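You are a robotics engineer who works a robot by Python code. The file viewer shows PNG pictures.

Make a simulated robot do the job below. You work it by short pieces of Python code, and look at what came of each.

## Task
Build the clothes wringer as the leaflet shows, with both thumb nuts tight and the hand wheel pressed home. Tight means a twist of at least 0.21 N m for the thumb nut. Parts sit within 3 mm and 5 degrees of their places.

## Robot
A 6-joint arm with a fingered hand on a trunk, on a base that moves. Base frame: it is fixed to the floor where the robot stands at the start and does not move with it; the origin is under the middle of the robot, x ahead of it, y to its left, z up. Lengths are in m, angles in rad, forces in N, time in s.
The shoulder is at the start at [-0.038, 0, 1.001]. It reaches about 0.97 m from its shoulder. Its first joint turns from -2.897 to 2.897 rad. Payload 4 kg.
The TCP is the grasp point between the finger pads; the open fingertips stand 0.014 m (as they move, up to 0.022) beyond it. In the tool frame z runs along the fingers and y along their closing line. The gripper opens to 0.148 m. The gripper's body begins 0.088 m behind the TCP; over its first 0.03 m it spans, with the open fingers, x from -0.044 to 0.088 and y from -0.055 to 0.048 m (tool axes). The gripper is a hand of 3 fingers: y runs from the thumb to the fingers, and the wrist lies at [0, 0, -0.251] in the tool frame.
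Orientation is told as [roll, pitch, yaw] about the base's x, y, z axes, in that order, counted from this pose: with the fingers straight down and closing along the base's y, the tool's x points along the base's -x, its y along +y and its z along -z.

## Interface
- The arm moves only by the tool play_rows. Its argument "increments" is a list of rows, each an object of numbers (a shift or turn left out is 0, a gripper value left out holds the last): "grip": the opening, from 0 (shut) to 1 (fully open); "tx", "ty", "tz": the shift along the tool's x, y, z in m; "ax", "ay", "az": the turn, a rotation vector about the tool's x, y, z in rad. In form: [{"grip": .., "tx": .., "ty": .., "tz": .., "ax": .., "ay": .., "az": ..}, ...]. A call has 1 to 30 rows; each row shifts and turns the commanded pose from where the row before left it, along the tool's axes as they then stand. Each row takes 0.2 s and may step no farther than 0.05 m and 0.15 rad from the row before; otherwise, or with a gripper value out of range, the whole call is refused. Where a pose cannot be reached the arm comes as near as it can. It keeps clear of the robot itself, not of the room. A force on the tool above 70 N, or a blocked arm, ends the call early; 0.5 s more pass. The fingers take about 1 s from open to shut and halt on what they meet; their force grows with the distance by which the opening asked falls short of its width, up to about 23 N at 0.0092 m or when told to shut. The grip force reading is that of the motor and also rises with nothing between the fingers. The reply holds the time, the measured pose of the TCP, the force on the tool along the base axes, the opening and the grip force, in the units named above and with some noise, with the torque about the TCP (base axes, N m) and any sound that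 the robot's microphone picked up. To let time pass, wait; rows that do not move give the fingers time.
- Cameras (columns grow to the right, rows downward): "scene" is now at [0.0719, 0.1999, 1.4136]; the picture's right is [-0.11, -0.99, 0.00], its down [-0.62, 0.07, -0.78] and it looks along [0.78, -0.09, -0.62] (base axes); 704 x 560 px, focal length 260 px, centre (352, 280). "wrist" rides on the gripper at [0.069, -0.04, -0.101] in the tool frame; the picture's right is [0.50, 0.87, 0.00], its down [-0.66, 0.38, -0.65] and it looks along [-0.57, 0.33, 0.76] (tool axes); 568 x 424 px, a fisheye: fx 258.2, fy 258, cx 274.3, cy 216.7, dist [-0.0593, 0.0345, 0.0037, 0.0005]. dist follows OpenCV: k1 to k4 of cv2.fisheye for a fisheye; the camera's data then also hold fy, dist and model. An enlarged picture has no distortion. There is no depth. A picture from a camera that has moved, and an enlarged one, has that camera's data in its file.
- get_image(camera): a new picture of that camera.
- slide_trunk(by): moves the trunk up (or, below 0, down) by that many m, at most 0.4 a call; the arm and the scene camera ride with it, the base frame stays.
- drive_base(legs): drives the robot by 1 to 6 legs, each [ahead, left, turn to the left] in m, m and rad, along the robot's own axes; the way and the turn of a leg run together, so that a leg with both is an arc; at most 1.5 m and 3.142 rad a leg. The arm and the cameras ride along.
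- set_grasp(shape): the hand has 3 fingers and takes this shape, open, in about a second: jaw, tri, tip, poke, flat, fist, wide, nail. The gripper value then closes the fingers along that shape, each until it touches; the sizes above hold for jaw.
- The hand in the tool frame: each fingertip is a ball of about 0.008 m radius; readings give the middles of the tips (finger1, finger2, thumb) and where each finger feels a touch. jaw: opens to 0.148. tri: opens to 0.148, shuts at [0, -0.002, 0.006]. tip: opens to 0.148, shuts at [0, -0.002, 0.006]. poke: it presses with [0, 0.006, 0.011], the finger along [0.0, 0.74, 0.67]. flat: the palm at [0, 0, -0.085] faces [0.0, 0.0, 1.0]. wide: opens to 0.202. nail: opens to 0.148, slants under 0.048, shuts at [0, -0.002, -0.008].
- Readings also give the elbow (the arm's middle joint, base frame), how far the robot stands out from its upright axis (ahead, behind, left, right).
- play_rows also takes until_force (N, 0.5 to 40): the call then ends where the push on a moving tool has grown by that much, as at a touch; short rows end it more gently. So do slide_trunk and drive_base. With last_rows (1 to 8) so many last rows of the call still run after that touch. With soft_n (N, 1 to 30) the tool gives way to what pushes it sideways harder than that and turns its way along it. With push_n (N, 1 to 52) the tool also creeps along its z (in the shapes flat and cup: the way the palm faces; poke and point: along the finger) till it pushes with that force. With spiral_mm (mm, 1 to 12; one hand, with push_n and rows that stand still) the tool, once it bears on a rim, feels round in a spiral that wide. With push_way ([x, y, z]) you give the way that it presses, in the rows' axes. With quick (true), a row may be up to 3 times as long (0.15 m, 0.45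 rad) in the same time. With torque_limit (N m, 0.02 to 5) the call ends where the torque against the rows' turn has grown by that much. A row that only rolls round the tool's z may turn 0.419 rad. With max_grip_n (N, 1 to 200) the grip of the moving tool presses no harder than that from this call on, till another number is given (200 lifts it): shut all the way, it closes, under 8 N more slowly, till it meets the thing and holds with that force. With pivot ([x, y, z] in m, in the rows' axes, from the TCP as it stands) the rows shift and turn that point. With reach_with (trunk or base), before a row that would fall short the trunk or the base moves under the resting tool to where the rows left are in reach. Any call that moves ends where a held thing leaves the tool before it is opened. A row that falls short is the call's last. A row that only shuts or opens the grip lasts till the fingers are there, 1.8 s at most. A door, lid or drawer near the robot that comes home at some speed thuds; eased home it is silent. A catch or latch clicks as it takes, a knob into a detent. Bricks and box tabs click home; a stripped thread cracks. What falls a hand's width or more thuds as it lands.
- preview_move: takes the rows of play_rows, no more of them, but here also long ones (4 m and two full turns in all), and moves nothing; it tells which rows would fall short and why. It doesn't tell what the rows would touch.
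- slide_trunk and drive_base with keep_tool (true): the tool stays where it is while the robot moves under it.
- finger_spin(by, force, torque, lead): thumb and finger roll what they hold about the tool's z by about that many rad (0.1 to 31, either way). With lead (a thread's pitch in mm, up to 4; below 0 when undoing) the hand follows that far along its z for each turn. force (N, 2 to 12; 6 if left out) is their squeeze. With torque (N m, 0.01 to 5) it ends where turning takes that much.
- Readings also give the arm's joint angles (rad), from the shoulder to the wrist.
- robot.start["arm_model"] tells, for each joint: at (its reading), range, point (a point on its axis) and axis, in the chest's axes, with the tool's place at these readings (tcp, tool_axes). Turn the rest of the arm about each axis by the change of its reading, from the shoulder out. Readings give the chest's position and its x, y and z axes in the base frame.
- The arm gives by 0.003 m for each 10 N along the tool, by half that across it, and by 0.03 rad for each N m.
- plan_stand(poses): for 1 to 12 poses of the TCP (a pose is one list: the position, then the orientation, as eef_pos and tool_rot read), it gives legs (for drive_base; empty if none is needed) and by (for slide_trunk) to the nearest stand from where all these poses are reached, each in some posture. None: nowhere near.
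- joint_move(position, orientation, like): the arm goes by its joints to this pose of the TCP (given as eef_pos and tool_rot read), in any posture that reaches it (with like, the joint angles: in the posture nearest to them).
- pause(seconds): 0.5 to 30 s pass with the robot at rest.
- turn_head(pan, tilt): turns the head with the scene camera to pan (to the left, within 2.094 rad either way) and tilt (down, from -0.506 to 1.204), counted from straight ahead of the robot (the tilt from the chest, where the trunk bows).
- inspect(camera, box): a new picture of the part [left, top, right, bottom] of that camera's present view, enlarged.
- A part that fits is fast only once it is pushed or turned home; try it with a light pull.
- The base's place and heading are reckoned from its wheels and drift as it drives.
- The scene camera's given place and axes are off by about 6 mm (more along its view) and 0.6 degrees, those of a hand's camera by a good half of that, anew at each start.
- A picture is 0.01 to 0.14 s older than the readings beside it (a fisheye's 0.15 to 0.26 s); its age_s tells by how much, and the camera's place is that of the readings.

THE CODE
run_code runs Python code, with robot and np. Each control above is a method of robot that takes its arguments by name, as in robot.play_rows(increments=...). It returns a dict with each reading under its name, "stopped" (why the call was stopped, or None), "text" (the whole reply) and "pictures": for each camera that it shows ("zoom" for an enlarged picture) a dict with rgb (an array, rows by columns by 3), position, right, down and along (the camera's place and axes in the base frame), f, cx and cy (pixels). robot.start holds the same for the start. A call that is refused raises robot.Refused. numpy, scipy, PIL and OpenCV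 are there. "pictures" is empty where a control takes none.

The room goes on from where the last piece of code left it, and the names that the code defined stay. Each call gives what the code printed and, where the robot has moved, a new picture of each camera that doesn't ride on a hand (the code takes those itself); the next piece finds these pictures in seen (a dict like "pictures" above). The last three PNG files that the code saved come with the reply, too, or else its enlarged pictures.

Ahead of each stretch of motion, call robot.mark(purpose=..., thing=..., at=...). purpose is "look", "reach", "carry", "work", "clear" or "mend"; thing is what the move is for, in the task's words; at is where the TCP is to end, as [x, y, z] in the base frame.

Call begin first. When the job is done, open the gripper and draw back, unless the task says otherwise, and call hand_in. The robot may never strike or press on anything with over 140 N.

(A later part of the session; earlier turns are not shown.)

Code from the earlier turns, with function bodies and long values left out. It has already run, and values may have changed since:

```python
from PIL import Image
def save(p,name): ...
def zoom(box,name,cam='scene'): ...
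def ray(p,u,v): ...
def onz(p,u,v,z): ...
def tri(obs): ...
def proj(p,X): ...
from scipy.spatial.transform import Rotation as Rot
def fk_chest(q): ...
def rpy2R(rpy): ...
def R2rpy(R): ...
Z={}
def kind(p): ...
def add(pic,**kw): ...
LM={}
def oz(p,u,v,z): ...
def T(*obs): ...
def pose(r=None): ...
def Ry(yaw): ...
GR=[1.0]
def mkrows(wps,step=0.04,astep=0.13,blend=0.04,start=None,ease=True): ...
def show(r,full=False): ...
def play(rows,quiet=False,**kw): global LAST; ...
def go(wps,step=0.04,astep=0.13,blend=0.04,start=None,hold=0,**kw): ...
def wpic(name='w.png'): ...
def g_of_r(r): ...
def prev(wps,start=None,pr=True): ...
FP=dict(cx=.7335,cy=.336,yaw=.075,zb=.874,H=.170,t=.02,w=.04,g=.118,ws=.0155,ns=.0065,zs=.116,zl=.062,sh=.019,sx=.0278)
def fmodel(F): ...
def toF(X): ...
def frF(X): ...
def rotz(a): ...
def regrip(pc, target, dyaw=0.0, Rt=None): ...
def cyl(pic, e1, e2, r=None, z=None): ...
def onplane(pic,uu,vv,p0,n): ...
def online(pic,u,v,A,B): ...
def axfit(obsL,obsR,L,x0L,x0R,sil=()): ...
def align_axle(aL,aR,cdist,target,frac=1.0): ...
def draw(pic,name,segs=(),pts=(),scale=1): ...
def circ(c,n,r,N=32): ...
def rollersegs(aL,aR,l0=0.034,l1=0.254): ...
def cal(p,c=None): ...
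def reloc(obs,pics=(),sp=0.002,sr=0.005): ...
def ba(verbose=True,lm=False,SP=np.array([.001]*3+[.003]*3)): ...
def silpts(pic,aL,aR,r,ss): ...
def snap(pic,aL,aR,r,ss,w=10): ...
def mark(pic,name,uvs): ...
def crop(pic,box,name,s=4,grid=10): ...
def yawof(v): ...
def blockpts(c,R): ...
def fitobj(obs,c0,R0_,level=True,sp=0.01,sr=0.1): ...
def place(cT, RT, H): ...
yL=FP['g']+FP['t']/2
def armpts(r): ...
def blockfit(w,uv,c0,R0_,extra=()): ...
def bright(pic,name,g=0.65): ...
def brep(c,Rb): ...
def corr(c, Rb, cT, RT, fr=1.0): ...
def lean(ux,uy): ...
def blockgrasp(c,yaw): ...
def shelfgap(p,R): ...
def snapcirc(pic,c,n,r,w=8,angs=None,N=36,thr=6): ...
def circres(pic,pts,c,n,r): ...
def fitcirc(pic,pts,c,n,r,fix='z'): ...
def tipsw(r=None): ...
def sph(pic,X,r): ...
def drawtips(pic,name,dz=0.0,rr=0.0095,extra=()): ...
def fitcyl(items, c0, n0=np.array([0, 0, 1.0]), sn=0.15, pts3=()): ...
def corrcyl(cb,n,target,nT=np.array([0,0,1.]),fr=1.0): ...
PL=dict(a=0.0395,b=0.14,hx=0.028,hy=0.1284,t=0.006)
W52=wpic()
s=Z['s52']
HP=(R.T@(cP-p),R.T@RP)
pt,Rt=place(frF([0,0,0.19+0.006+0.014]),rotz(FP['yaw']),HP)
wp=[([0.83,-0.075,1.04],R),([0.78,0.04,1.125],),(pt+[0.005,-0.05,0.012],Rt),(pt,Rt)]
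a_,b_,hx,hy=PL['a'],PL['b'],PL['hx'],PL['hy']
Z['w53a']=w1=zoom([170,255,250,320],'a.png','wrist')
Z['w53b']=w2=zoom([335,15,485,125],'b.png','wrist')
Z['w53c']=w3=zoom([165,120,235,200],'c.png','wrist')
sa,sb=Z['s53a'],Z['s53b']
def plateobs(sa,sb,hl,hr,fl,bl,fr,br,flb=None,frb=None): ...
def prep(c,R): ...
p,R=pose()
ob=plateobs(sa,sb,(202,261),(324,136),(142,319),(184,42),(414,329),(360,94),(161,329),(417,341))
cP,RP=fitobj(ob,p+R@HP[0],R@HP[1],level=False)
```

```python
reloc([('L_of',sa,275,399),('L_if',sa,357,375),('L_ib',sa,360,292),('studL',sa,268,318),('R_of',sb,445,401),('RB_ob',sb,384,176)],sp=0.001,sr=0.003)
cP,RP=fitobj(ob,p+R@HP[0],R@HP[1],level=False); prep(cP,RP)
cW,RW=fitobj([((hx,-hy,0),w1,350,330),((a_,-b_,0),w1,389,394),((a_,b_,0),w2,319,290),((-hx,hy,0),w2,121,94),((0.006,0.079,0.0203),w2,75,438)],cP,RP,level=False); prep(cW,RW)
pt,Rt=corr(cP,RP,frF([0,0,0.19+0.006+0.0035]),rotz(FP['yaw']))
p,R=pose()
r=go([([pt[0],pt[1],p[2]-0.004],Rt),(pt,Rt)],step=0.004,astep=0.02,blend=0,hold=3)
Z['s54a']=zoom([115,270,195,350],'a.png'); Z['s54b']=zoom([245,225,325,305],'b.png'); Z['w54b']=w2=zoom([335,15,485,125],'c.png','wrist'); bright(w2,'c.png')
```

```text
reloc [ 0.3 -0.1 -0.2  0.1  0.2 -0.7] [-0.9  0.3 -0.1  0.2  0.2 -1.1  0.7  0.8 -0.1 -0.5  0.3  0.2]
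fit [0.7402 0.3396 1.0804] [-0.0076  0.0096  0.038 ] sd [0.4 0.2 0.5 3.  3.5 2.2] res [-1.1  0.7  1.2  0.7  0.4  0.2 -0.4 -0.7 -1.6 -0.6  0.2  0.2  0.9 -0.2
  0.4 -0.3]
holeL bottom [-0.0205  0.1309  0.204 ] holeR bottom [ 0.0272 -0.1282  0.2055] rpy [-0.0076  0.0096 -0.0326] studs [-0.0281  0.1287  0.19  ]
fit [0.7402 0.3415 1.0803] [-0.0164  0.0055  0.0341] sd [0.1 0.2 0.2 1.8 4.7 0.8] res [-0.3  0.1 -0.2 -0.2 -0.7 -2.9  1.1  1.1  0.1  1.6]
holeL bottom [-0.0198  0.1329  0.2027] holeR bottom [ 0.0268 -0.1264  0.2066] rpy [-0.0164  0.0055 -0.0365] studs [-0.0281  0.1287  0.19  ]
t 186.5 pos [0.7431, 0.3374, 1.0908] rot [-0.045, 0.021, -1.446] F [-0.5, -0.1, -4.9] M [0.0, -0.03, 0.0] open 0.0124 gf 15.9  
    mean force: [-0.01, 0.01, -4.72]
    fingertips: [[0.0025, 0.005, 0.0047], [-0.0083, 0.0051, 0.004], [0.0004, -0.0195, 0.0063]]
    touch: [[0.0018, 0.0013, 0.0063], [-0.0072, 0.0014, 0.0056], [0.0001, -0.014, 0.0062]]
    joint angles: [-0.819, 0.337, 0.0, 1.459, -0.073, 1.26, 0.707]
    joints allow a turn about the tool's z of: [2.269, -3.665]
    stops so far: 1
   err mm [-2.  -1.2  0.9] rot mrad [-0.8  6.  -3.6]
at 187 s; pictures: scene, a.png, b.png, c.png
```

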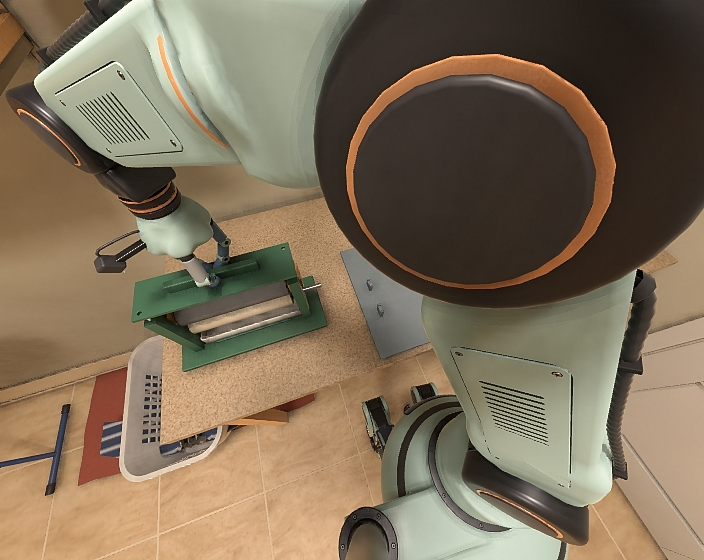

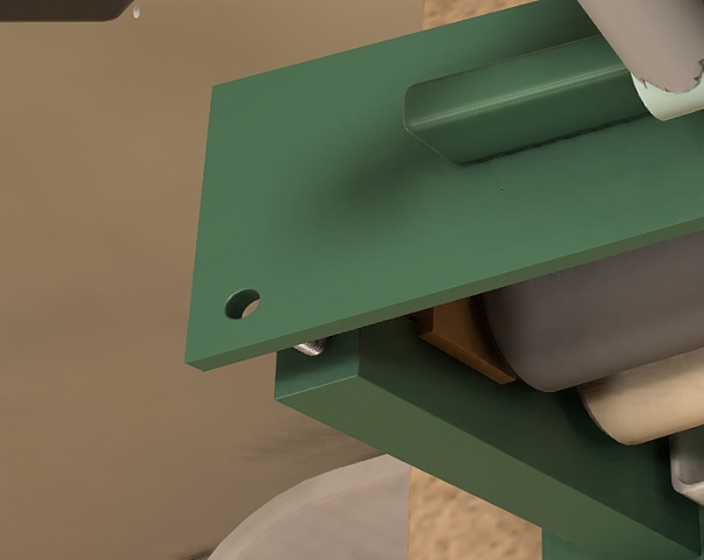

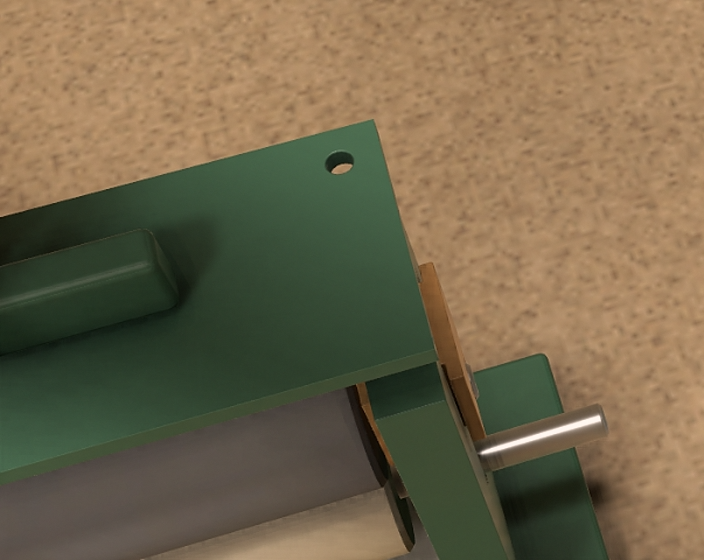

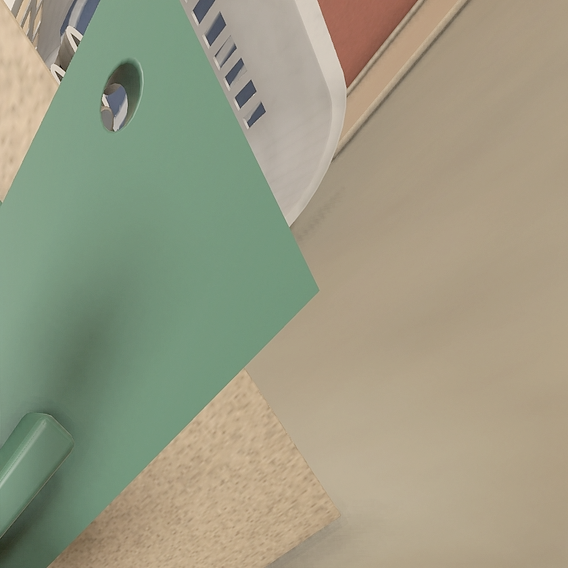

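```python
sa,sb=Z['s54a'],Z['s54b']
reloc([('L_of',sa,275,399),('L_if',sa,357,375),('R_of',sb,445,401),('R_if',sb,380,419)],sp=0.0005,sr=0.002)
ob=plateobs(sa,sb,(242,304),(340,162),(185,362),(213,86),(434,350),(374,119),(203,372),(437,361))
cP,RP=fitobj(ob,cP-[0,0,.011],rotz(FP['yaw']),level=False); prep(cP,RP)
Z['w54c']=w=zoom([350,0,400,30],'a.png','wrist'); print({k:v for k,v in w.items() if k!='rgb'}); bright(w,'a.png')
k1=crop(w2,(80,40,170,150),'b.png',6)
print(proj(cal(w2),[LM['studL']]))
```

```text
reloc [-0.3  0.1  0.3  0.1  0.2 -0.7] [ 0.  -0.   1.  -0.1  2.  -1.1 -3.4  1.4]
fit [0.7359 0.3378 1.0697] [-0.006   0.0071  0.0638] sd [0.4 0.2 0.5 3.2 3.7 2.3] res [-1.1  0.2  0.3 -0.  -0.   0.4  0.3 -0.2 -0.5 -0.4 -0.8  0.2  0.8 -0.6
  1.1  0.4]
holeL bottom [-0.0282  0.1288  0.1935] holeR bottom [ 0.0261 -0.129   0.1947] rpy [-0.006   0.0071 -0.0068] studs [-0.0281  0.1287  0.19  ]
{'position': array([0.7001, 0.3985, 1.1939]), 'right': array([ 0.795 ,  0.6059, -0.0277]), 'down': array([ 0.4874, -0.6109,  0.6239]), 'along': array([ 0.3611, -0.5096, -0.7809]), 'f': 1491.2, 'cx': -575.0, 'cy': 1979.9, 'age_s': 0.215}
[[105.35862813 125.01324984]]
at 187 s; pictures: a.png, b.png
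```

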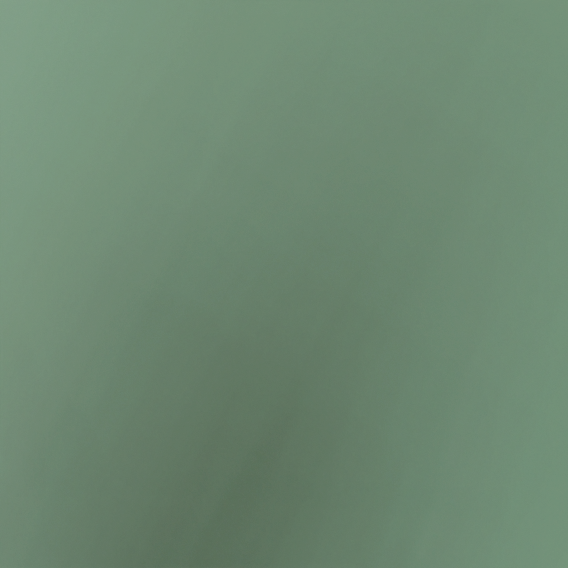

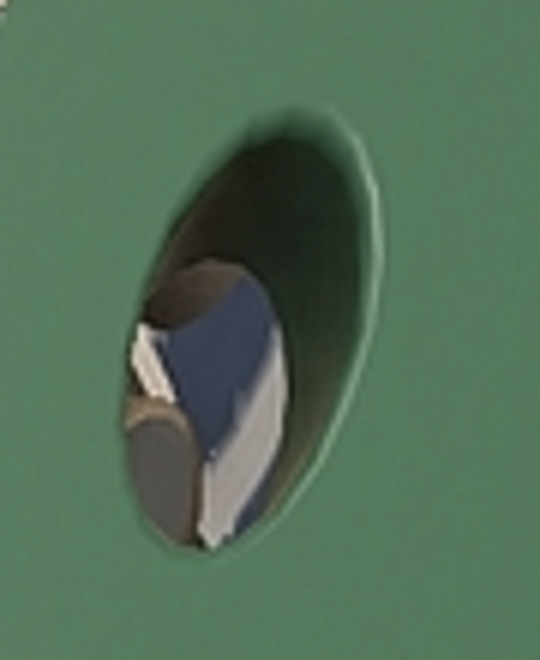

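```python
import inspect as _ins
print(pose()); print(cP,RP,FP,PL)
```

```text
(array([0.7431, 0.3374, 1.0908]), array([[-0.1244452 ,  0.991101  , -0.04724606],
       [ 0.99200426,  0.1252839 ,  0.01521468],
       [ 0.02099846, -0.0449749 , -0.9987674 ]]))
[0.7358655  0.33782722 1.06974041] [[ 0.99793982 -0.06380654  0.00669613]
 [ 0.06376391  0.99794451  0.00639738]
 [-0.00709056 -0.00595722  0.99995712]] {'cx': np.float64(0.7368713172811391), 'cy': np.float64(0.33791653451599196), 'yaw': np.float64(0.07063482844381513), 'zb': np.float64(0.8696459769889103), 'H': np.float64(0.17229972099600205), 't': np.float64(0.019572544979272185), 'w': np.float64(0.0399903923748688), 'g': np.float64(0.11893011406434044), 'ws': np.float64(0.01579217580714849), 'ns': np.float64(0.006775902677503837), 'zs': np.float64(0.11297262910464426), 'zl': np.float64(0.05884680349901798), 'sh': np.float64(0.017661170913528052), 'sx': np.float64(0.02805135780415174)} {'a': 0.0398, 'b': 0.1403, 'hx': np.float64(0.02805135780415174), 'hy': np.float64(0.12871638655397652), 't': 0.006}
at 187 s; pictures: none, as the robot has not moved
```

```python
robot.mark(purpose='carry',thing='top plate',at=[0.744,0.3374,1.069])
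RT=rotz(FP['yaw'])
p1,R1=corr(cP,RP,frF([0,0,0.1985]),RT)
print(p1,R2rpy(R1))
p2=p1+[0,0,-0.010]
r=go([(p1,R1),(p2,R1)],step=0.002,astep=0.005,blend=0.0,hold=2,until_force=4)
sa=zoom([115,270,195,350],'a.png'); sb=zoom([245,225,325,305],'b.png')
```

```text
[0.74396831 0.33740273 1.08925038] [-0.03755697  0.02651359 -1.43901829]
t 188.9 pos [0.7432, 0.3381, 1.077] rot [-0.038, 0.028, -1.437] F [0.4, 0.7, -3.9] M [-0.01, -0.01, 0.0] open 0.0124 gf 16.2  
    mean force: [0.05, -0.23, -4.91]
    fingertips: [[0.0025, 0.005, 0.0047], [-0.0083, 0.0051, 0.004], [0.0004, -0.0195, 0.0063]]
    touch: [[0.0013, 0.0012, 0.0063], [-0.0085, 0.0008, 0.0055], [0.0, -0.0133, 0.0054]]
    joint angles: [-0.815, 0.34, 0.0, 1.489, -0.07, 1.218, 0.695]
    joints allow a turn about the tool's z of: [2.269, -3.665]
    stops so far: 1
   err mm [-0.8  0.7 -2.3] rot mrad [1.4 0.6 2. ]
at 189 s; pictures: scene, a.png, b.png
```

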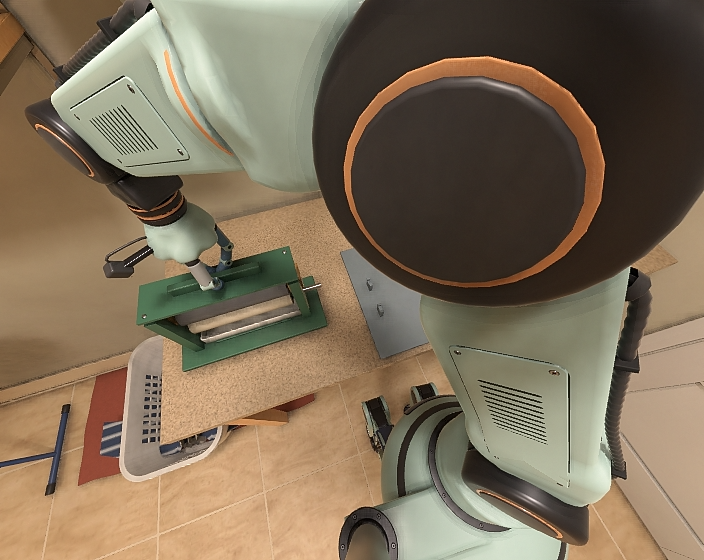

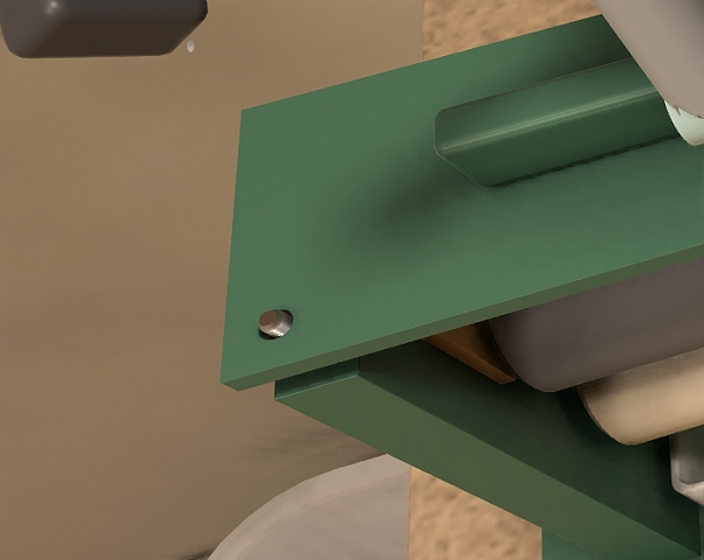

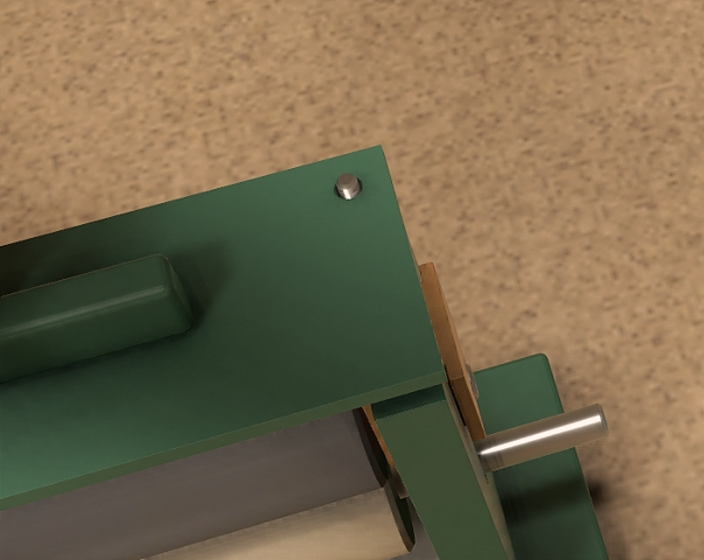

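```python
p,R=pose()
r=go([(p+[0,0,-0.012],R)],step=0.002,blend=0.0,hold=2,until_force=6)
sa=zoom([115,270,195,350],'a.png'); sb=zoom([245,225,325,305],'b.png')
```

```text
t 191.1 pos [0.7444, 0.3374, 1.0705] rot [-0.038, 0.028, -1.437] F [-0.3, 0.6, -1.7] M [-0.01, -0.03, -0.01] open 0.0129 gf 15.7 STOP stopped in row 8: the force on the tool changed by as much as was asked; the commanded pose now lies on the row's line, as far along as the tool got
    fingertips: [[0.0025, 0.005, 0.0047], [-0.0083, 0.0051, 0.004], [0.0004, -0.0195, 0.0063]]
    touch: [[0.0014, 0.0009, 0.0065], [-0.0077, 0.0015, 0.0059], [-0.0005, -0.014, 0.0066]]
    joint angles: [-0.812, 0.347, 0.0, 1.504, -0.072, 1.197, 0.693]
    joints allow a turn about the tool's z of: [2.269, -3.665]
    stops so far: 1
    stopped in row 8: the force on the tool changed by as much as was asked; the commanded pose now lies on the row's line, as far along as the tool got
   err mm [ 1.2 -0.7  5.5] rot mrad [0. 0. 0.]
at 191 s; pictures: scene, a.png, b.png
```

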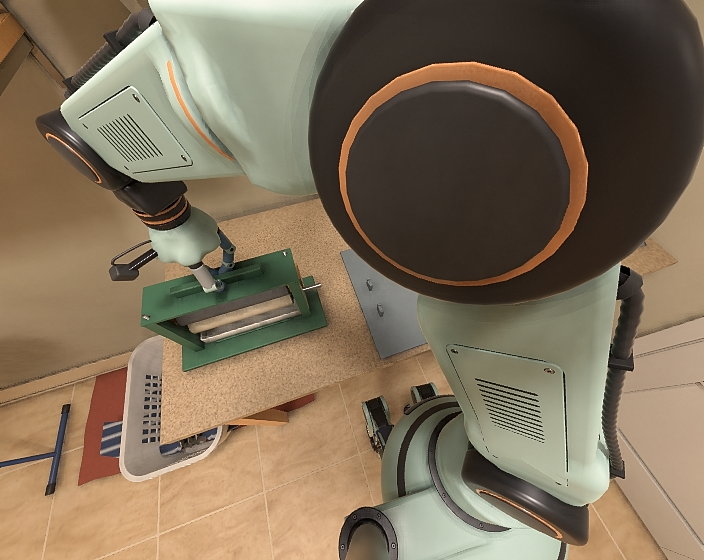

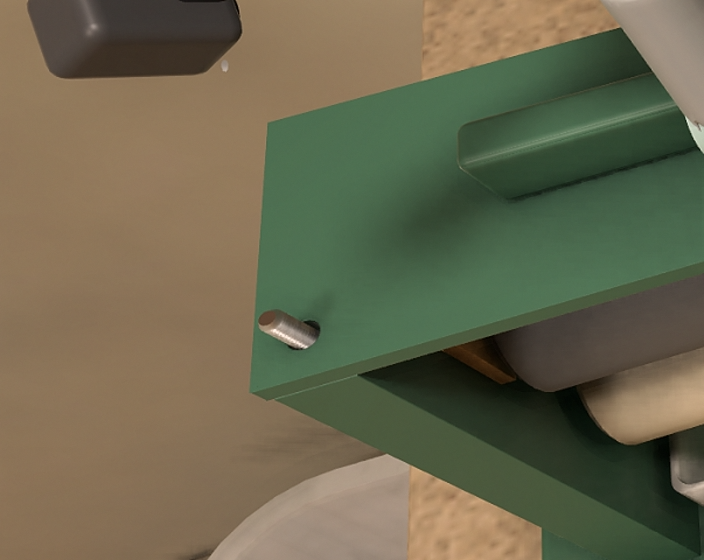

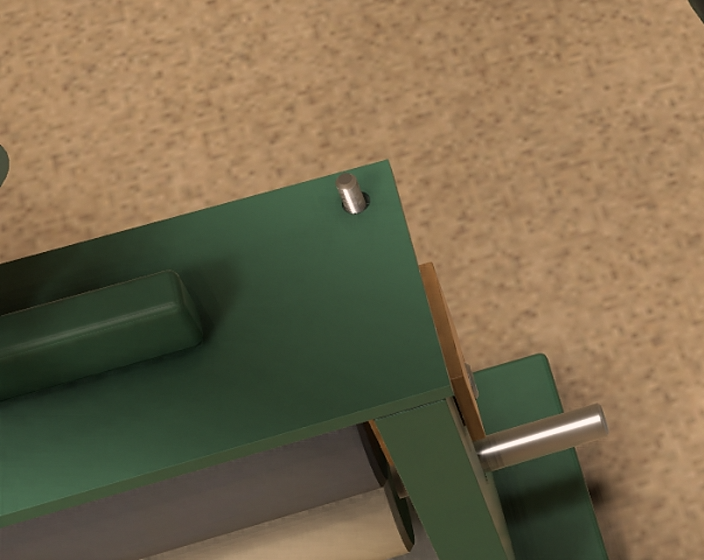

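```python
import os,glob
for k,v in Z.items():
    if isinstance(v,dict) and 'rgb' in v:
        try:
            uv=proj(cal(v),LM['nutA'])[0]; d=(LM['nutA']-v['position'])@np.array(v['along']); H,W=v['rgb'].shape[:2]
            if d>0 and 0<uv[0]<W and 0<uv[1]<H: print(k,uv.round(),'px/mm',round(v['f']/d/1000,2))
        except Exception as e: pass
print(list(Z.keys())[:60])
print(sorted(glob.glob('*.png'),key=os.path.getmtime)[:40])
```

```text
roll [617. 118.] px/mm 1.54
small [246. 244.] px/mm 2.11
w1small [374. 254.] px/mm 2.46
w2a [259. 241.] px/mm 3.19
w2b [136. 545.] px/mm 2.89
s8 [583.  50.] px/mm 1.7
s9 [583.  50.] px/mm 1.7
w9R [383. 346.] px/mm 3.37
w13a [176. 231.] px/mm 2.89
s14 [659. 125.] px/mm 1.7
w15 [105. 540.] px/mm 0.45
w53a [  5. 513.] px/mm 2.28
['f1', 'f2', 'tray', 'roll', 'small', 'axle', 'waxle', 'w1small', 'w1top', 'w1red', 'w2a', 'w2b', 'w2c', 'w2d', 'w2e', 'trayL', 'hand', 'w3a', 'w3b', 'w3c', 's3a', 's3b', 's4a', 's4b', 'w4c', 's5a', 's5b', 'w5a', 'w5b', 'w5c', 's6a', 's6b', 'w6a', 'w6b', 'w6a2', 'w6b2', 'w7', 's7', 'r2', 'w8', 's8', 's9', 'w9L', 'w9R', 's10a', 's10b', 'w10L', 'w10R', 's11a', 's11b', 'w11L', 'w11R', 'w11a', 'w11b', 's12a', 's12b', 's13a', 's13b', 'w13a', 'w13b']
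['leaf.png', 'parts.png', 'frame.png', 'w.png', 'c.png', 'a.png', 'b.png']
at 191 s; pictures: none, as the robot has not moved
```

```python
bright(Z['w2a'],'a.png',0.8); bright(Z['w9R'],'b.png',0.8)
im=Image.open('leaf.png'); print(im.size); im.save('c.png')
```

```text
(704, 560)
at 191 s; pictures: a.png, b.png, c.png
```

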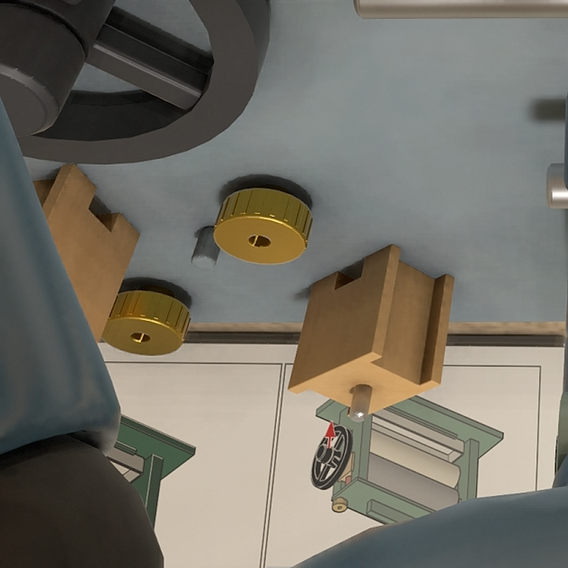

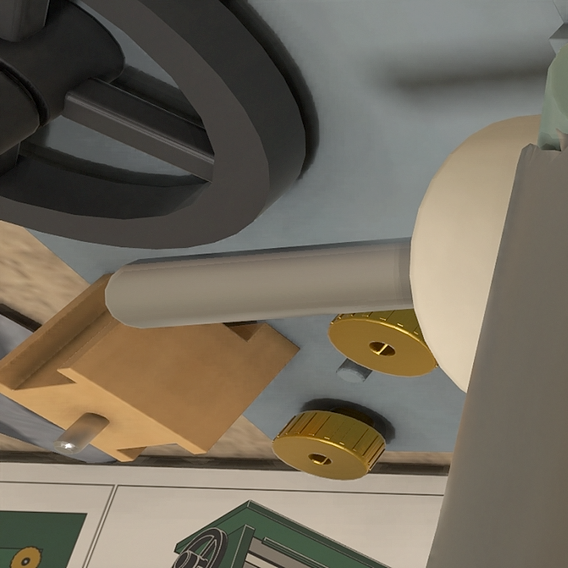

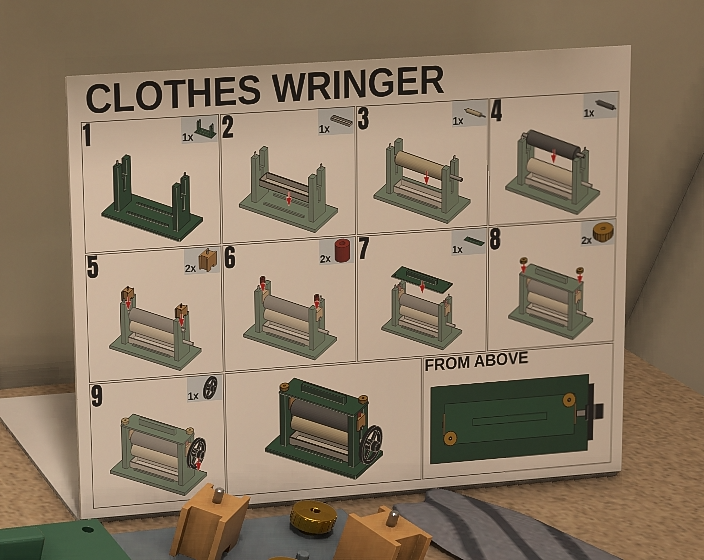

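```python
p,R=pose()
robot.mark(purpose='clear',thing='top plate',at=[0.745,0.333,1.115])
r=play([{'grip':0.2}])
nA=LM['nutA']+[0,0.002,0]
RA=Ry(np.radians(-12))
robot.mark(purpose='reach',thing='thumb nut',at=[round(nA[0],3),round(nA[1],3),0.882])
wps=[(p+[0,0,0.05],R,0.2),([0.78,0.10,1.125],Ry(-0.95),0.4),([nA[0]-0.002,nA[1]+0.02,1.0],RA,0.8),([nA[0],nA[1],0.95],RA,1.0)]
prev(wps)
r=go(wps,step=0.045,blend=0.04)
r=robot.set_grasp(shape='tip'); LAST=r; GR[0]=1.0; show(r)
w=wpic()
```

```text
t 192.3 pos [0.7448, 0.337, 1.0704] rot [-0.033, 0.029, -1.436] F [0.0, -0.9, -0.1] M [0.0, 0.04, 0.01] open 0.0295 gf 0.1  
    mean force: [-0.18, 0.01, -0.56]
    fingertips: [[0.0199, 0.012, 0.0061], [-0.019, 0.0105, 0.0054], [-0.0004, -0.0233, 0.0061]]
    joint angles: [-0.812, 0.346, 0.0, 1.506, -0.075, 1.192, 0.696]
    joints allow a turn about the tool's z of: [2.269, -3.665]
    stops so far: 1
every row is in reach
t 196.6 pos [0.824, -0.3254, 0.9489] rot [-0.002, 0.001, -0.207] F [-0.2, -0.6, -0.1] M [0.01, -0.01, 0.02] open 0.1442 gf 0.1  
    fingertips: [[0.0706, 0.041, 0.0048], [-0.0715, 0.0407, 0.0058], [0.0001, -0.0807, 0.0057]]
    joint angles: [0.583, 0.48, 0.0, 1.62, 0.105, 0.913, -2.009]
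    joints allow a turn about the tool's z of: [4.887, -0.873]
    stops so far: 1
   err mm [-1.3 -0.1 -1.1] rot mrad [-1.8  1.4  2.4]
t 197.5 pos [0.824, -0.3251, 0.9491] rot [-0.004, -0.001, -0.207] F [-0.2, -0.1, -0.6] M [0.02, -0.01, 0.02] open 0.1472 gf 0.0  
    fingertips: [[0.0714, 0.0412, 0.0057], [-0.0715, 0.0407, 0.0058], [-0.0006, -0.0814, 0.0061]]
    joint angles: [0.583, 0.48, 0.0, 1.621, 0.105, 0.911, -2.007]
    stops so far: 1
at 197 s; pictures: scene, w.png
```

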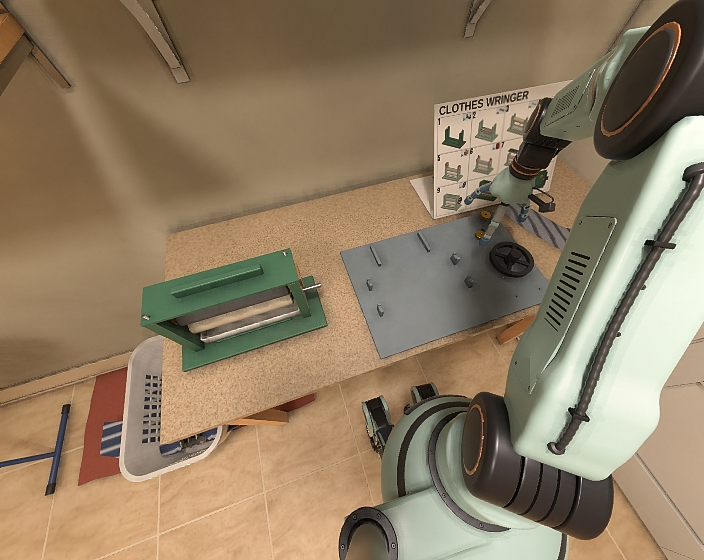

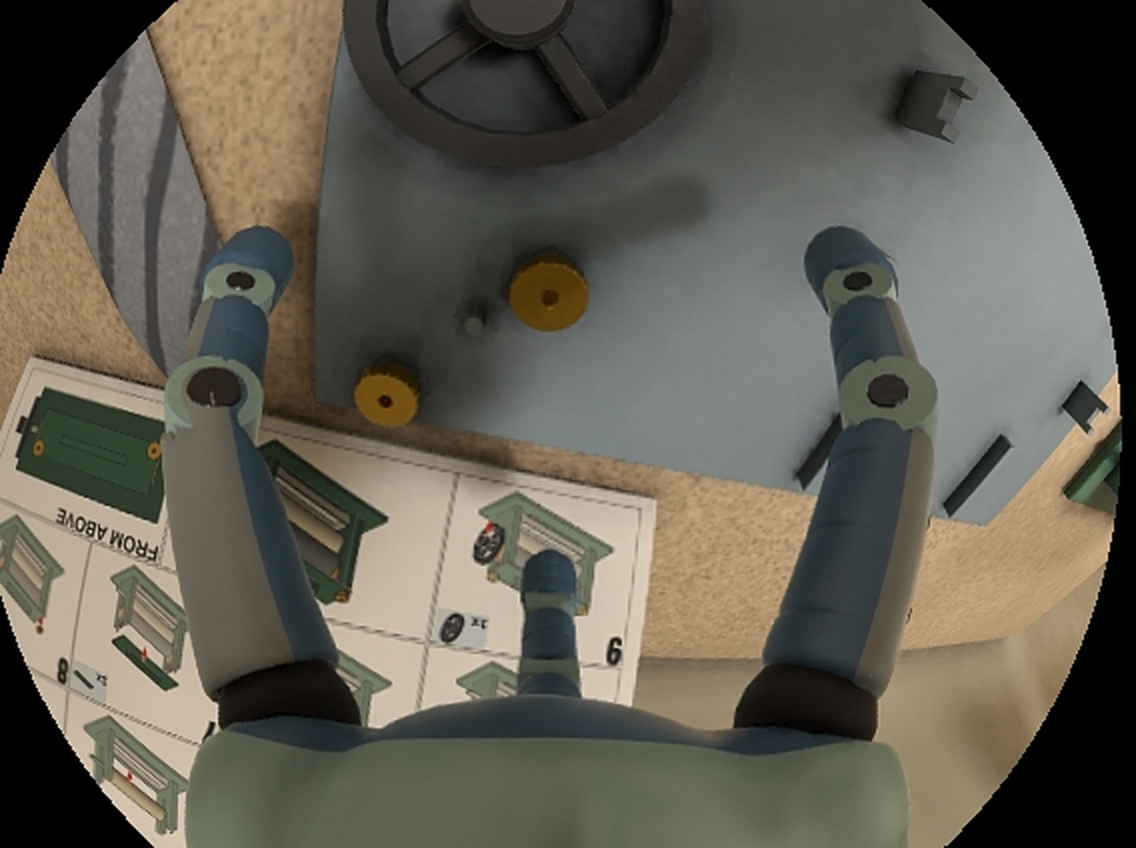

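```python
Z['w60']=zoom([165,105,315,225],'a.png','wrist'); bright(Z['w60'],'a.png',0.7)
Z['s60']=zoom([125,235,335,375],'b.png')
Z['s60n']=zoom([455,195,555,285],'c.png'); bright(Z['s60n'],'c.png',0.7)
print(proj(cal(Z['w60']),LM['nutA']),proj(cal(Z['w60']),LM['nutB']))
```

```text
[[410.0016694  247.54848859]] [[129.90321792 423.39162492]]
at 197 s; pictures: a.png, b.png, c.png
```

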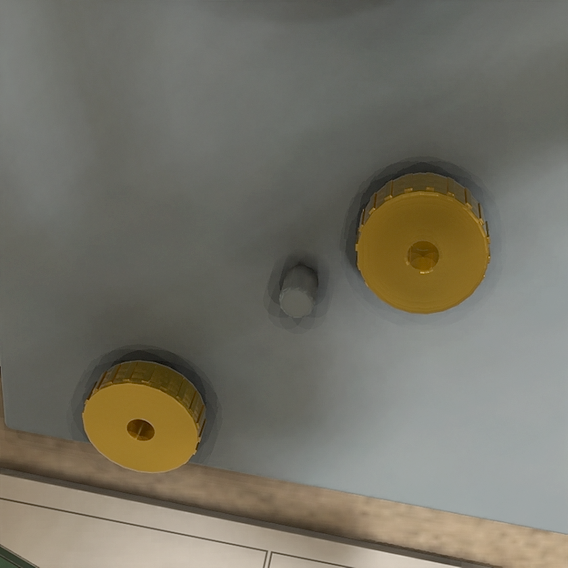

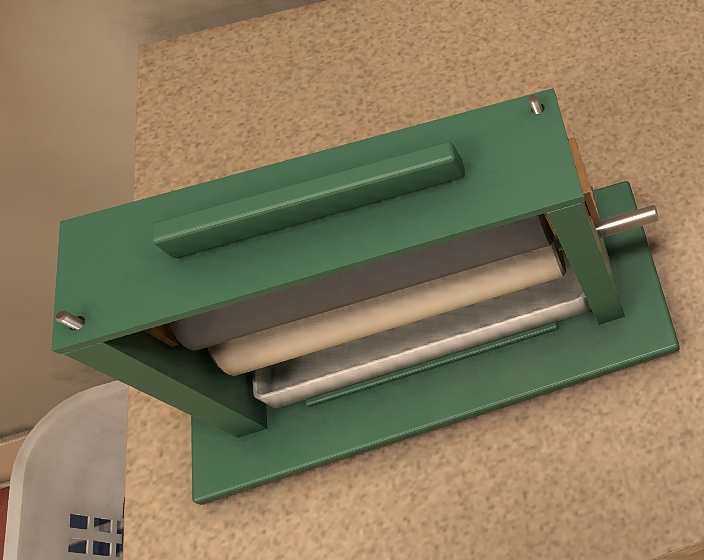

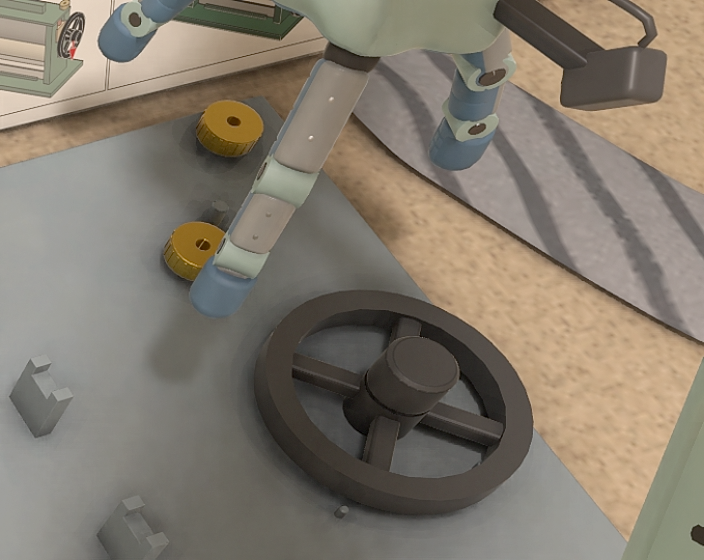

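```python
w=Z['w60']; s=Z['s60n']
print('A',T((w,423,257),(s,203,245)),'B',T((w,140,430),(s,234,121)))
for nm,uv in (('A',(423,257)),('B',(140,430))):
    for z in (0.878,0.8805,0.883):
        c=oz(w,*uv,z); pts=snapcirc(w,c,[0,0,1],0.0145,w=7,angs=np.arange(70,291,10)); cc,rr=fitcirc(w,pts,c,[0,0,1],0.0145); print(nm,z,c.round(4),cc.round(4),round(rr,4))
print('peg',oz(w,297,301,0.874))
```

```text
A (array([ 0.82368858, -0.32470009,  0.8838787 ]), [0.0011, 0.0011]) B (array([ 0.88827434, -0.37626157,  0.88501086]), [0.0005, 0.0005])
A 0.878 [ 0.8276 -0.3236  0.878 ] [ 0.827  -0.3239  0.878 ] 0.0145
A 0.8805 [ 0.8264 -0.324   0.8805] [ 0.8258 -0.3242  0.8805] 0.0143
A 0.883 [ 0.8253 -0.3243  0.883 ] [ 0.8246 -0.3246  0.883 ] 0.0141
B 0.878 [ 0.8949 -0.3775  0.878 ] [ 0.8946 -0.3775  0.878 ] 0.0145
B 0.8805 [ 0.8928 -0.3771  0.8805] [ 0.8924 -0.377   0.8805] 0.0143
B 0.883 [ 0.8907 -0.3767  0.883 ] [ 0.8903 -0.3766  0.883 ] 0.0141
peg [ 0.84888365 -0.34736771  0.874     ]
at 197 s; pictures: none, as the robot has not moved
```

```python
nA=np.array([0.8252,-0.3245,0.883])
r=go([([nA[0],nA[1],0.915],RA,0.36),([nA[0],nA[1],0.8845],RA,0.30)],step=0.014,blend=0.0,hold=2,until_force=6)
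Z['w61']=zoom([194,135,354,295],'a.png','wrist'); bright(Z['w61'],'a.png',0.7)
Z['s61']=zoom([460,205,510,255],'b.png'); bright(Z['s61'],'b.png',0.7)
```

```text
t 200.6 pos [0.8252, -0.3245, 0.8857] rot [0.005, 0.0, -0.21] F [0.7, 0.1, 0.4] M [-0.03, 0.02, 0.0] open 0.0449 gf 0.1  
    mean force: [-0.24, -0.01, -0.42]
    fingertips: [[0.0257, 0.0148, 0.0059], [-0.0263, 0.0153, 0.0051], [-0.0001, -0.0298, 0.007]]
    joint angles: [0.574, 0.583, 0.0, 1.648, 0.127, 0.785, -2.026]
    joints allow a turn about the tool's z of: [4.887, -0.873]
    stops so far: 1
   err mm [0.  0.  1.2] rot mrad [ 4.9 -1.  -0.6]
at 201 s; pictures: scene, a.png, b.png
```

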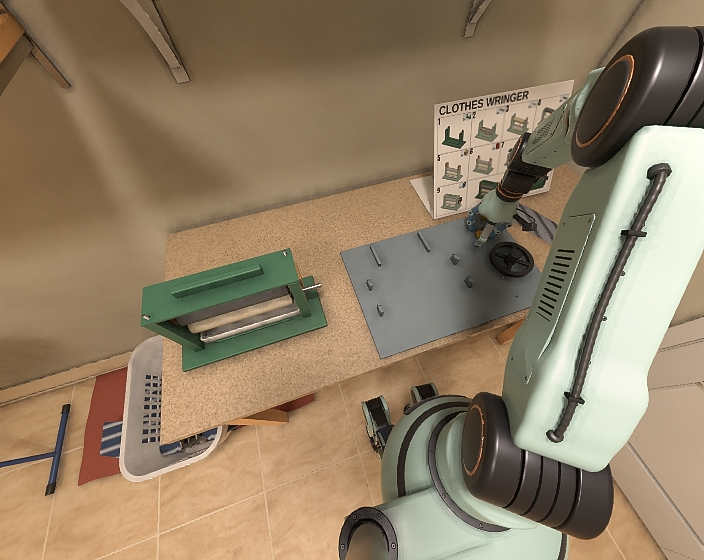

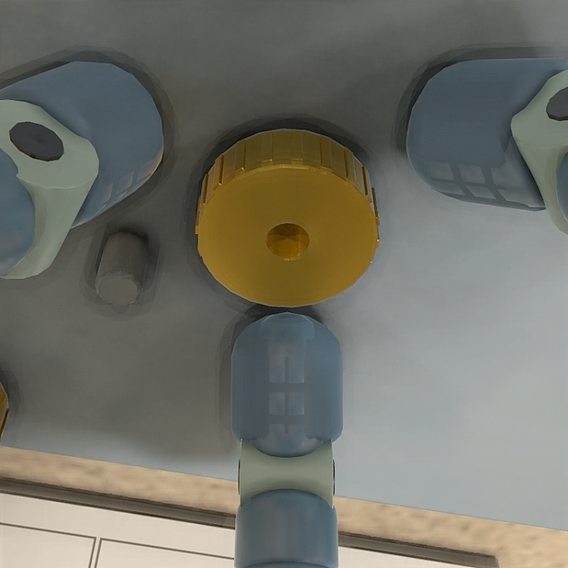

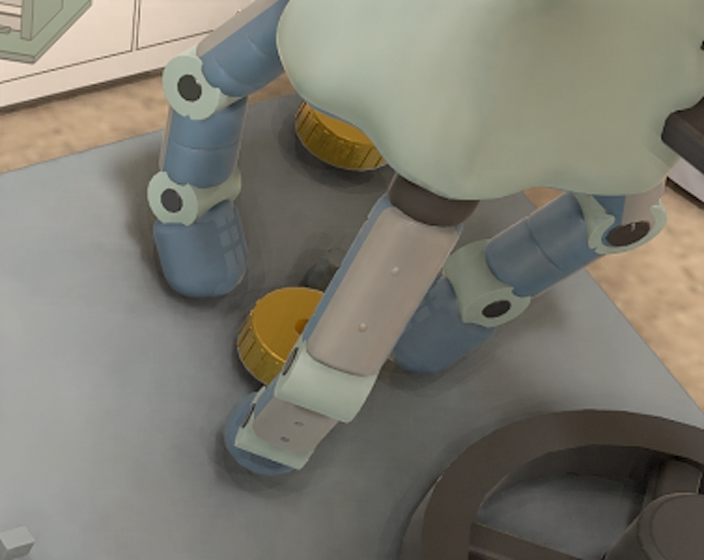

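```python
w=Z['w61']; p,R=pose()
c,e=T((w,288,241),(Z['w60'],423,257)); print(c,e,R.T@(c-p))
for z in (0.880,0.882,0.884,0.886):
    c=oz(w,288,241,z); pts=snapcirc(w,c,[0,0,1],0.0142,w=7,angs=np.arange(70,291,10)); cc,rr=fitcirc(w,pts,c,[0,0,1],0.0142); print(z,c.round(4),cc.round(4),round(rr,4),(R.T@(cc-p)).round(4))
c=oz(w,288,241,0.883)
draw(w,'a.png',segs=[circ(c,[0,0,1],0.014),circ(c-[0,0,0.010],[0,0,1],0.014)],pts=tipsw())
```

```text
[ 0.83003324 -0.32300007  0.87287633] [0.0001, 0.0001] [-0.00441438  0.00241036  0.01283588]
0.88 [ 0.8249 -0.3249  0.88  ] [ 0.8245 -0.3252  0.88  ] 0.0143 [ 0.0005 -0.0008  0.0057]
0.882 [ 0.8234 -0.3254  0.882 ] [ 0.8231 -0.3257  0.882 ] 0.0141 [ 0.0018 -0.0016  0.0037]
0.884 [ 0.8219 -0.3258  0.884 ] [ 0.8216 -0.3261  0.884 ] 0.0138 [ 0.0032 -0.0024  0.0017]
0.886 [ 0.8205 -0.3263  0.886 ] [ 0.8201 -0.3266  0.886 ] 0.0136 [ 0.0045 -0.0031 -0.0003]
at 201 s; pictures: a.png
```

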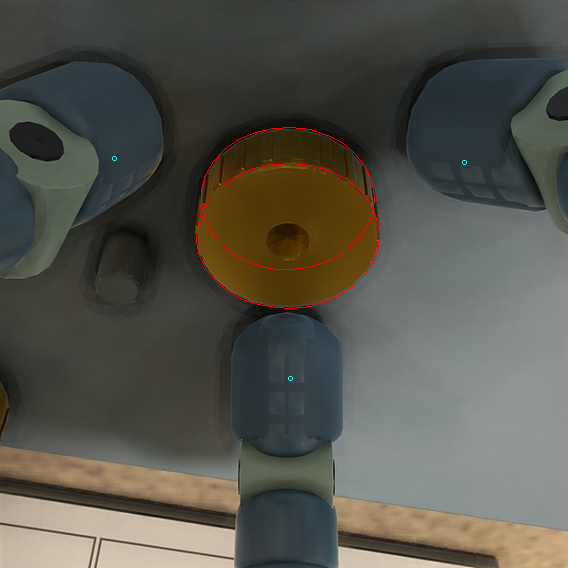

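```python
p,R=pose()
r=go([([0.8245,-0.3250,0.8818],RA)],step=0.002,blend=0,until_force=4)
r=play([{'grip':0.0}],max_grip_n=6)
r=play([{},{}])
Z['w62']=zoom([194,135,354,295],'a.png','wrist'); bright(Z['w62'],'a.png',0.7)
Z['s62']=zoom([460,205,510,255],'b.png'); bright(Z['s62'],'b.png',0.7)
```

```text
t 202.0 pos [0.8249, -0.3248, 0.8839] rot [-0.003, -0.004, -0.209] F [-0.7, -0.3, 0.8] M [0.02, -0.04, 0.0] open 0.0448 gf 0.1 STOP stopped in row 4: the force on the tool changed by as much as was asked; the commanded pose now lies on the row's line, as far along as the tool got
    fingertips: [[0.0257, 0.0148, 0.0059], [-0.0263, 0.0153, 0.0051], [-0.0001, -0.0298, 0.007]]
    touch: [-, [-0.0251, 0.0158, 0.0138], -]
    joint angles: [0.571, 0.585, 0.0, 1.651, 0.117, 0.777, -2.016]
    joints allow a turn about the tool's z of: [4.887, -0.873]
    stops so far: 1
    stopped in row 4: the force on the tool changed by as much as was asked; the commanded pose now lies on the row's line, as far along as the tool got
   err mm [0.4 0.2 2.1] rot mrad [-3.8 -3.3  0.4]
t 203.7 pos [0.8249, -0.3248, 0.8838] rot [-0.004, -0.002, -0.209] F [0.7, 0.1, 1.9] M [0.04, 0.0, 0.01] open 0.022 gf 5.7  
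    mean force: [0.2, 0.2, 0.8]
    fingertips: [[0.0175, 0.0093, 0.0061], [-0.0166, 0.0084, 0.0065], [-0.0003, -0.0185, 0.0065]]
    touch: [[0.0123, 0.0072, 0.0075], [-0.0108, 0.0094, 0.006], [0.0004, -0.012, 0.0064]]
    joint angles: [0.571, 0.585, 0.0, 1.649, 0.115, 0.778, -2.014]
    joints allow a turn about the tool's z of: [4.887, -0.873]
    stops so far: 1
t 204.1 pos [0.8249, -0.3248, 0.8838] rot [-0.004, -0.002, -0.209] F [-0.4, 0.1, -0.3] M [-0.01, 0.02, 0.01] open 0.0221 gf 5.8  
    mean force: [0.27, -0.47, 0.19]
    fingertips: [[0.0175, 0.0093, 0.0061], [-0.0167, 0.0095, 0.006], [-0.0003, -0.0185, 0.0065]]
    touch: [[0.0132, 0.0069, 0.0075], [-0.0111, 0.0077, 0.0055], [0.0009, -0.0123, 0.0061]]
    joint angles: [0.571, 0.585, 0.0, 1.649, 0.115, 0.778, -2.014]
    joints allow a turn about the tool's z of: [4.887, -0.873]
    stops so far: 1
at 204 s; pictures: scene, a.png, b.png
```

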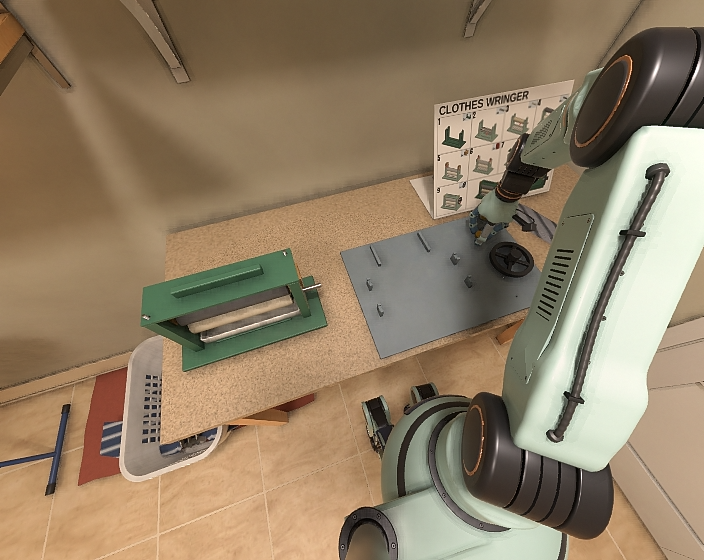

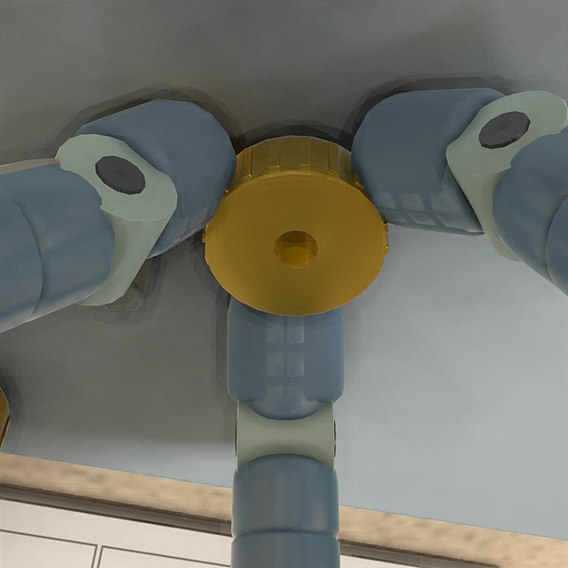

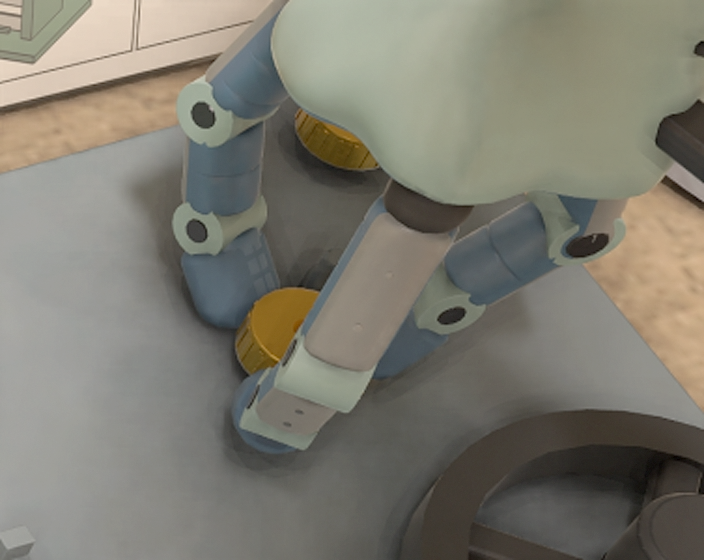

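```python
w=Z['w62']; p,R=pose()
for z in (0.880,0.882,0.884,0.886):
    c=oz(w,296,250,z); pts=snapcirc(w,c,[0,0,1],0.0142,w=7,angs=np.arange(80,281,10)); cc,rr=fitcirc(w,pts,c,[0,0,1],0.0142); print(z,c.round(4),cc.round(4),round(rr,4),(R.T@(cc-p)).round(4),(R.T@(c-p)).round(4))
sL=LM['studL']
RL=Ry(np.radians(-100))
wps=[(p+[0,0,0.05],R),([0.80,-0.12,1.06],Ry(-0.6)),([0.73,0.15,1.125],Ry(-1.2)),([0.69,0.40,1.12],RL),([sL[0],sL[1],1.098],RL)]
prev(wps)
for q,RR in wps[-2:]: print(shelfgap(np.array(q),RR))
print(shelfgap(np.array([sL[0],sL[1],1.06]),RL))
```

```text
0.88 [ 0.8263 -0.3239  0.88  ] [ 0.8258 -0.3242  0.88  ] 0.0143 [-0.0008  0.0008  0.0038] [-0.0011  0.0012  0.0038]
0.882 [ 0.8248 -0.3244  0.882 ] [ 0.8243 -0.3247  0.882 ] 0.014 [0.0006 0.     0.0018] [0.0002 0.0004 0.0018]
0.884 [ 0.8233 -0.3249  0.884 ] [ 0.8228 -0.3252  0.884 ] 0.0138 [ 0.002  -0.0008 -0.0002] [ 0.0016 -0.0004 -0.0002]
0.886 [ 0.8218 -0.3254  0.886 ] [ 0.8214 -0.3256  0.886 ] 0.0135 [ 0.0033 -0.0016 -0.0022] [ 0.0029 -0.0012 -0.0022]
every row is in reach
[0.124, 0.118, 0.117, 0.122]
[0.087, 0.068, 0.059, 0.06]
[0.118, 0.093, 0.072, 0.059]
at 204 s; pictures: scene
```

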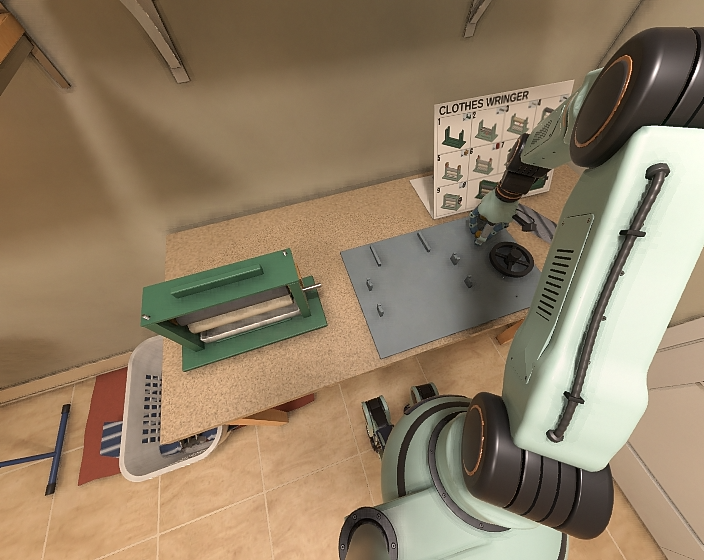

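```python
s=robot.get_image(camera='scene')['pictures']['scene']
segs=[circ([sL[0],sL[1],z],[0,0,1],rr,48) for z,rr in ((1.17,0.11),(1.25,0.07),(1.33,0.045))]
draw(s,'a.png',segs=segs,pts=[np.array([0.743,0.505,1.30]),np.array([0.743,0.505,1.336])],scale=2)
for uv in ((68,88),(25,35),(5,75)):
    o,d=ray(cal(s),*uv); print(uv,[(o+d*(x-o[0])/d[0]).round(3) for x in (0.8,0.9,1.0,1.1)])
```

```text
(68, 88) [array([0.8  , 0.354, 1.349]), array([0.9  , 0.411, 1.313]), array([1.   , 0.467, 1.277]), array([1.1  , 0.523, 1.241])]
(25, 35) [array([0.8  , 0.353, 1.389]), array([0.9  , 0.409, 1.364]), array([1.   , 0.465, 1.339]), array([1.1  , 0.521, 1.315])]
(5, 75) [array([0.8  , 0.394, 1.364]), array([0.9  , 0.461, 1.332]), array([1.   , 0.529, 1.301]), array([1.1  , 0.596, 1.269])]
at 204 s; pictures: a.png
```

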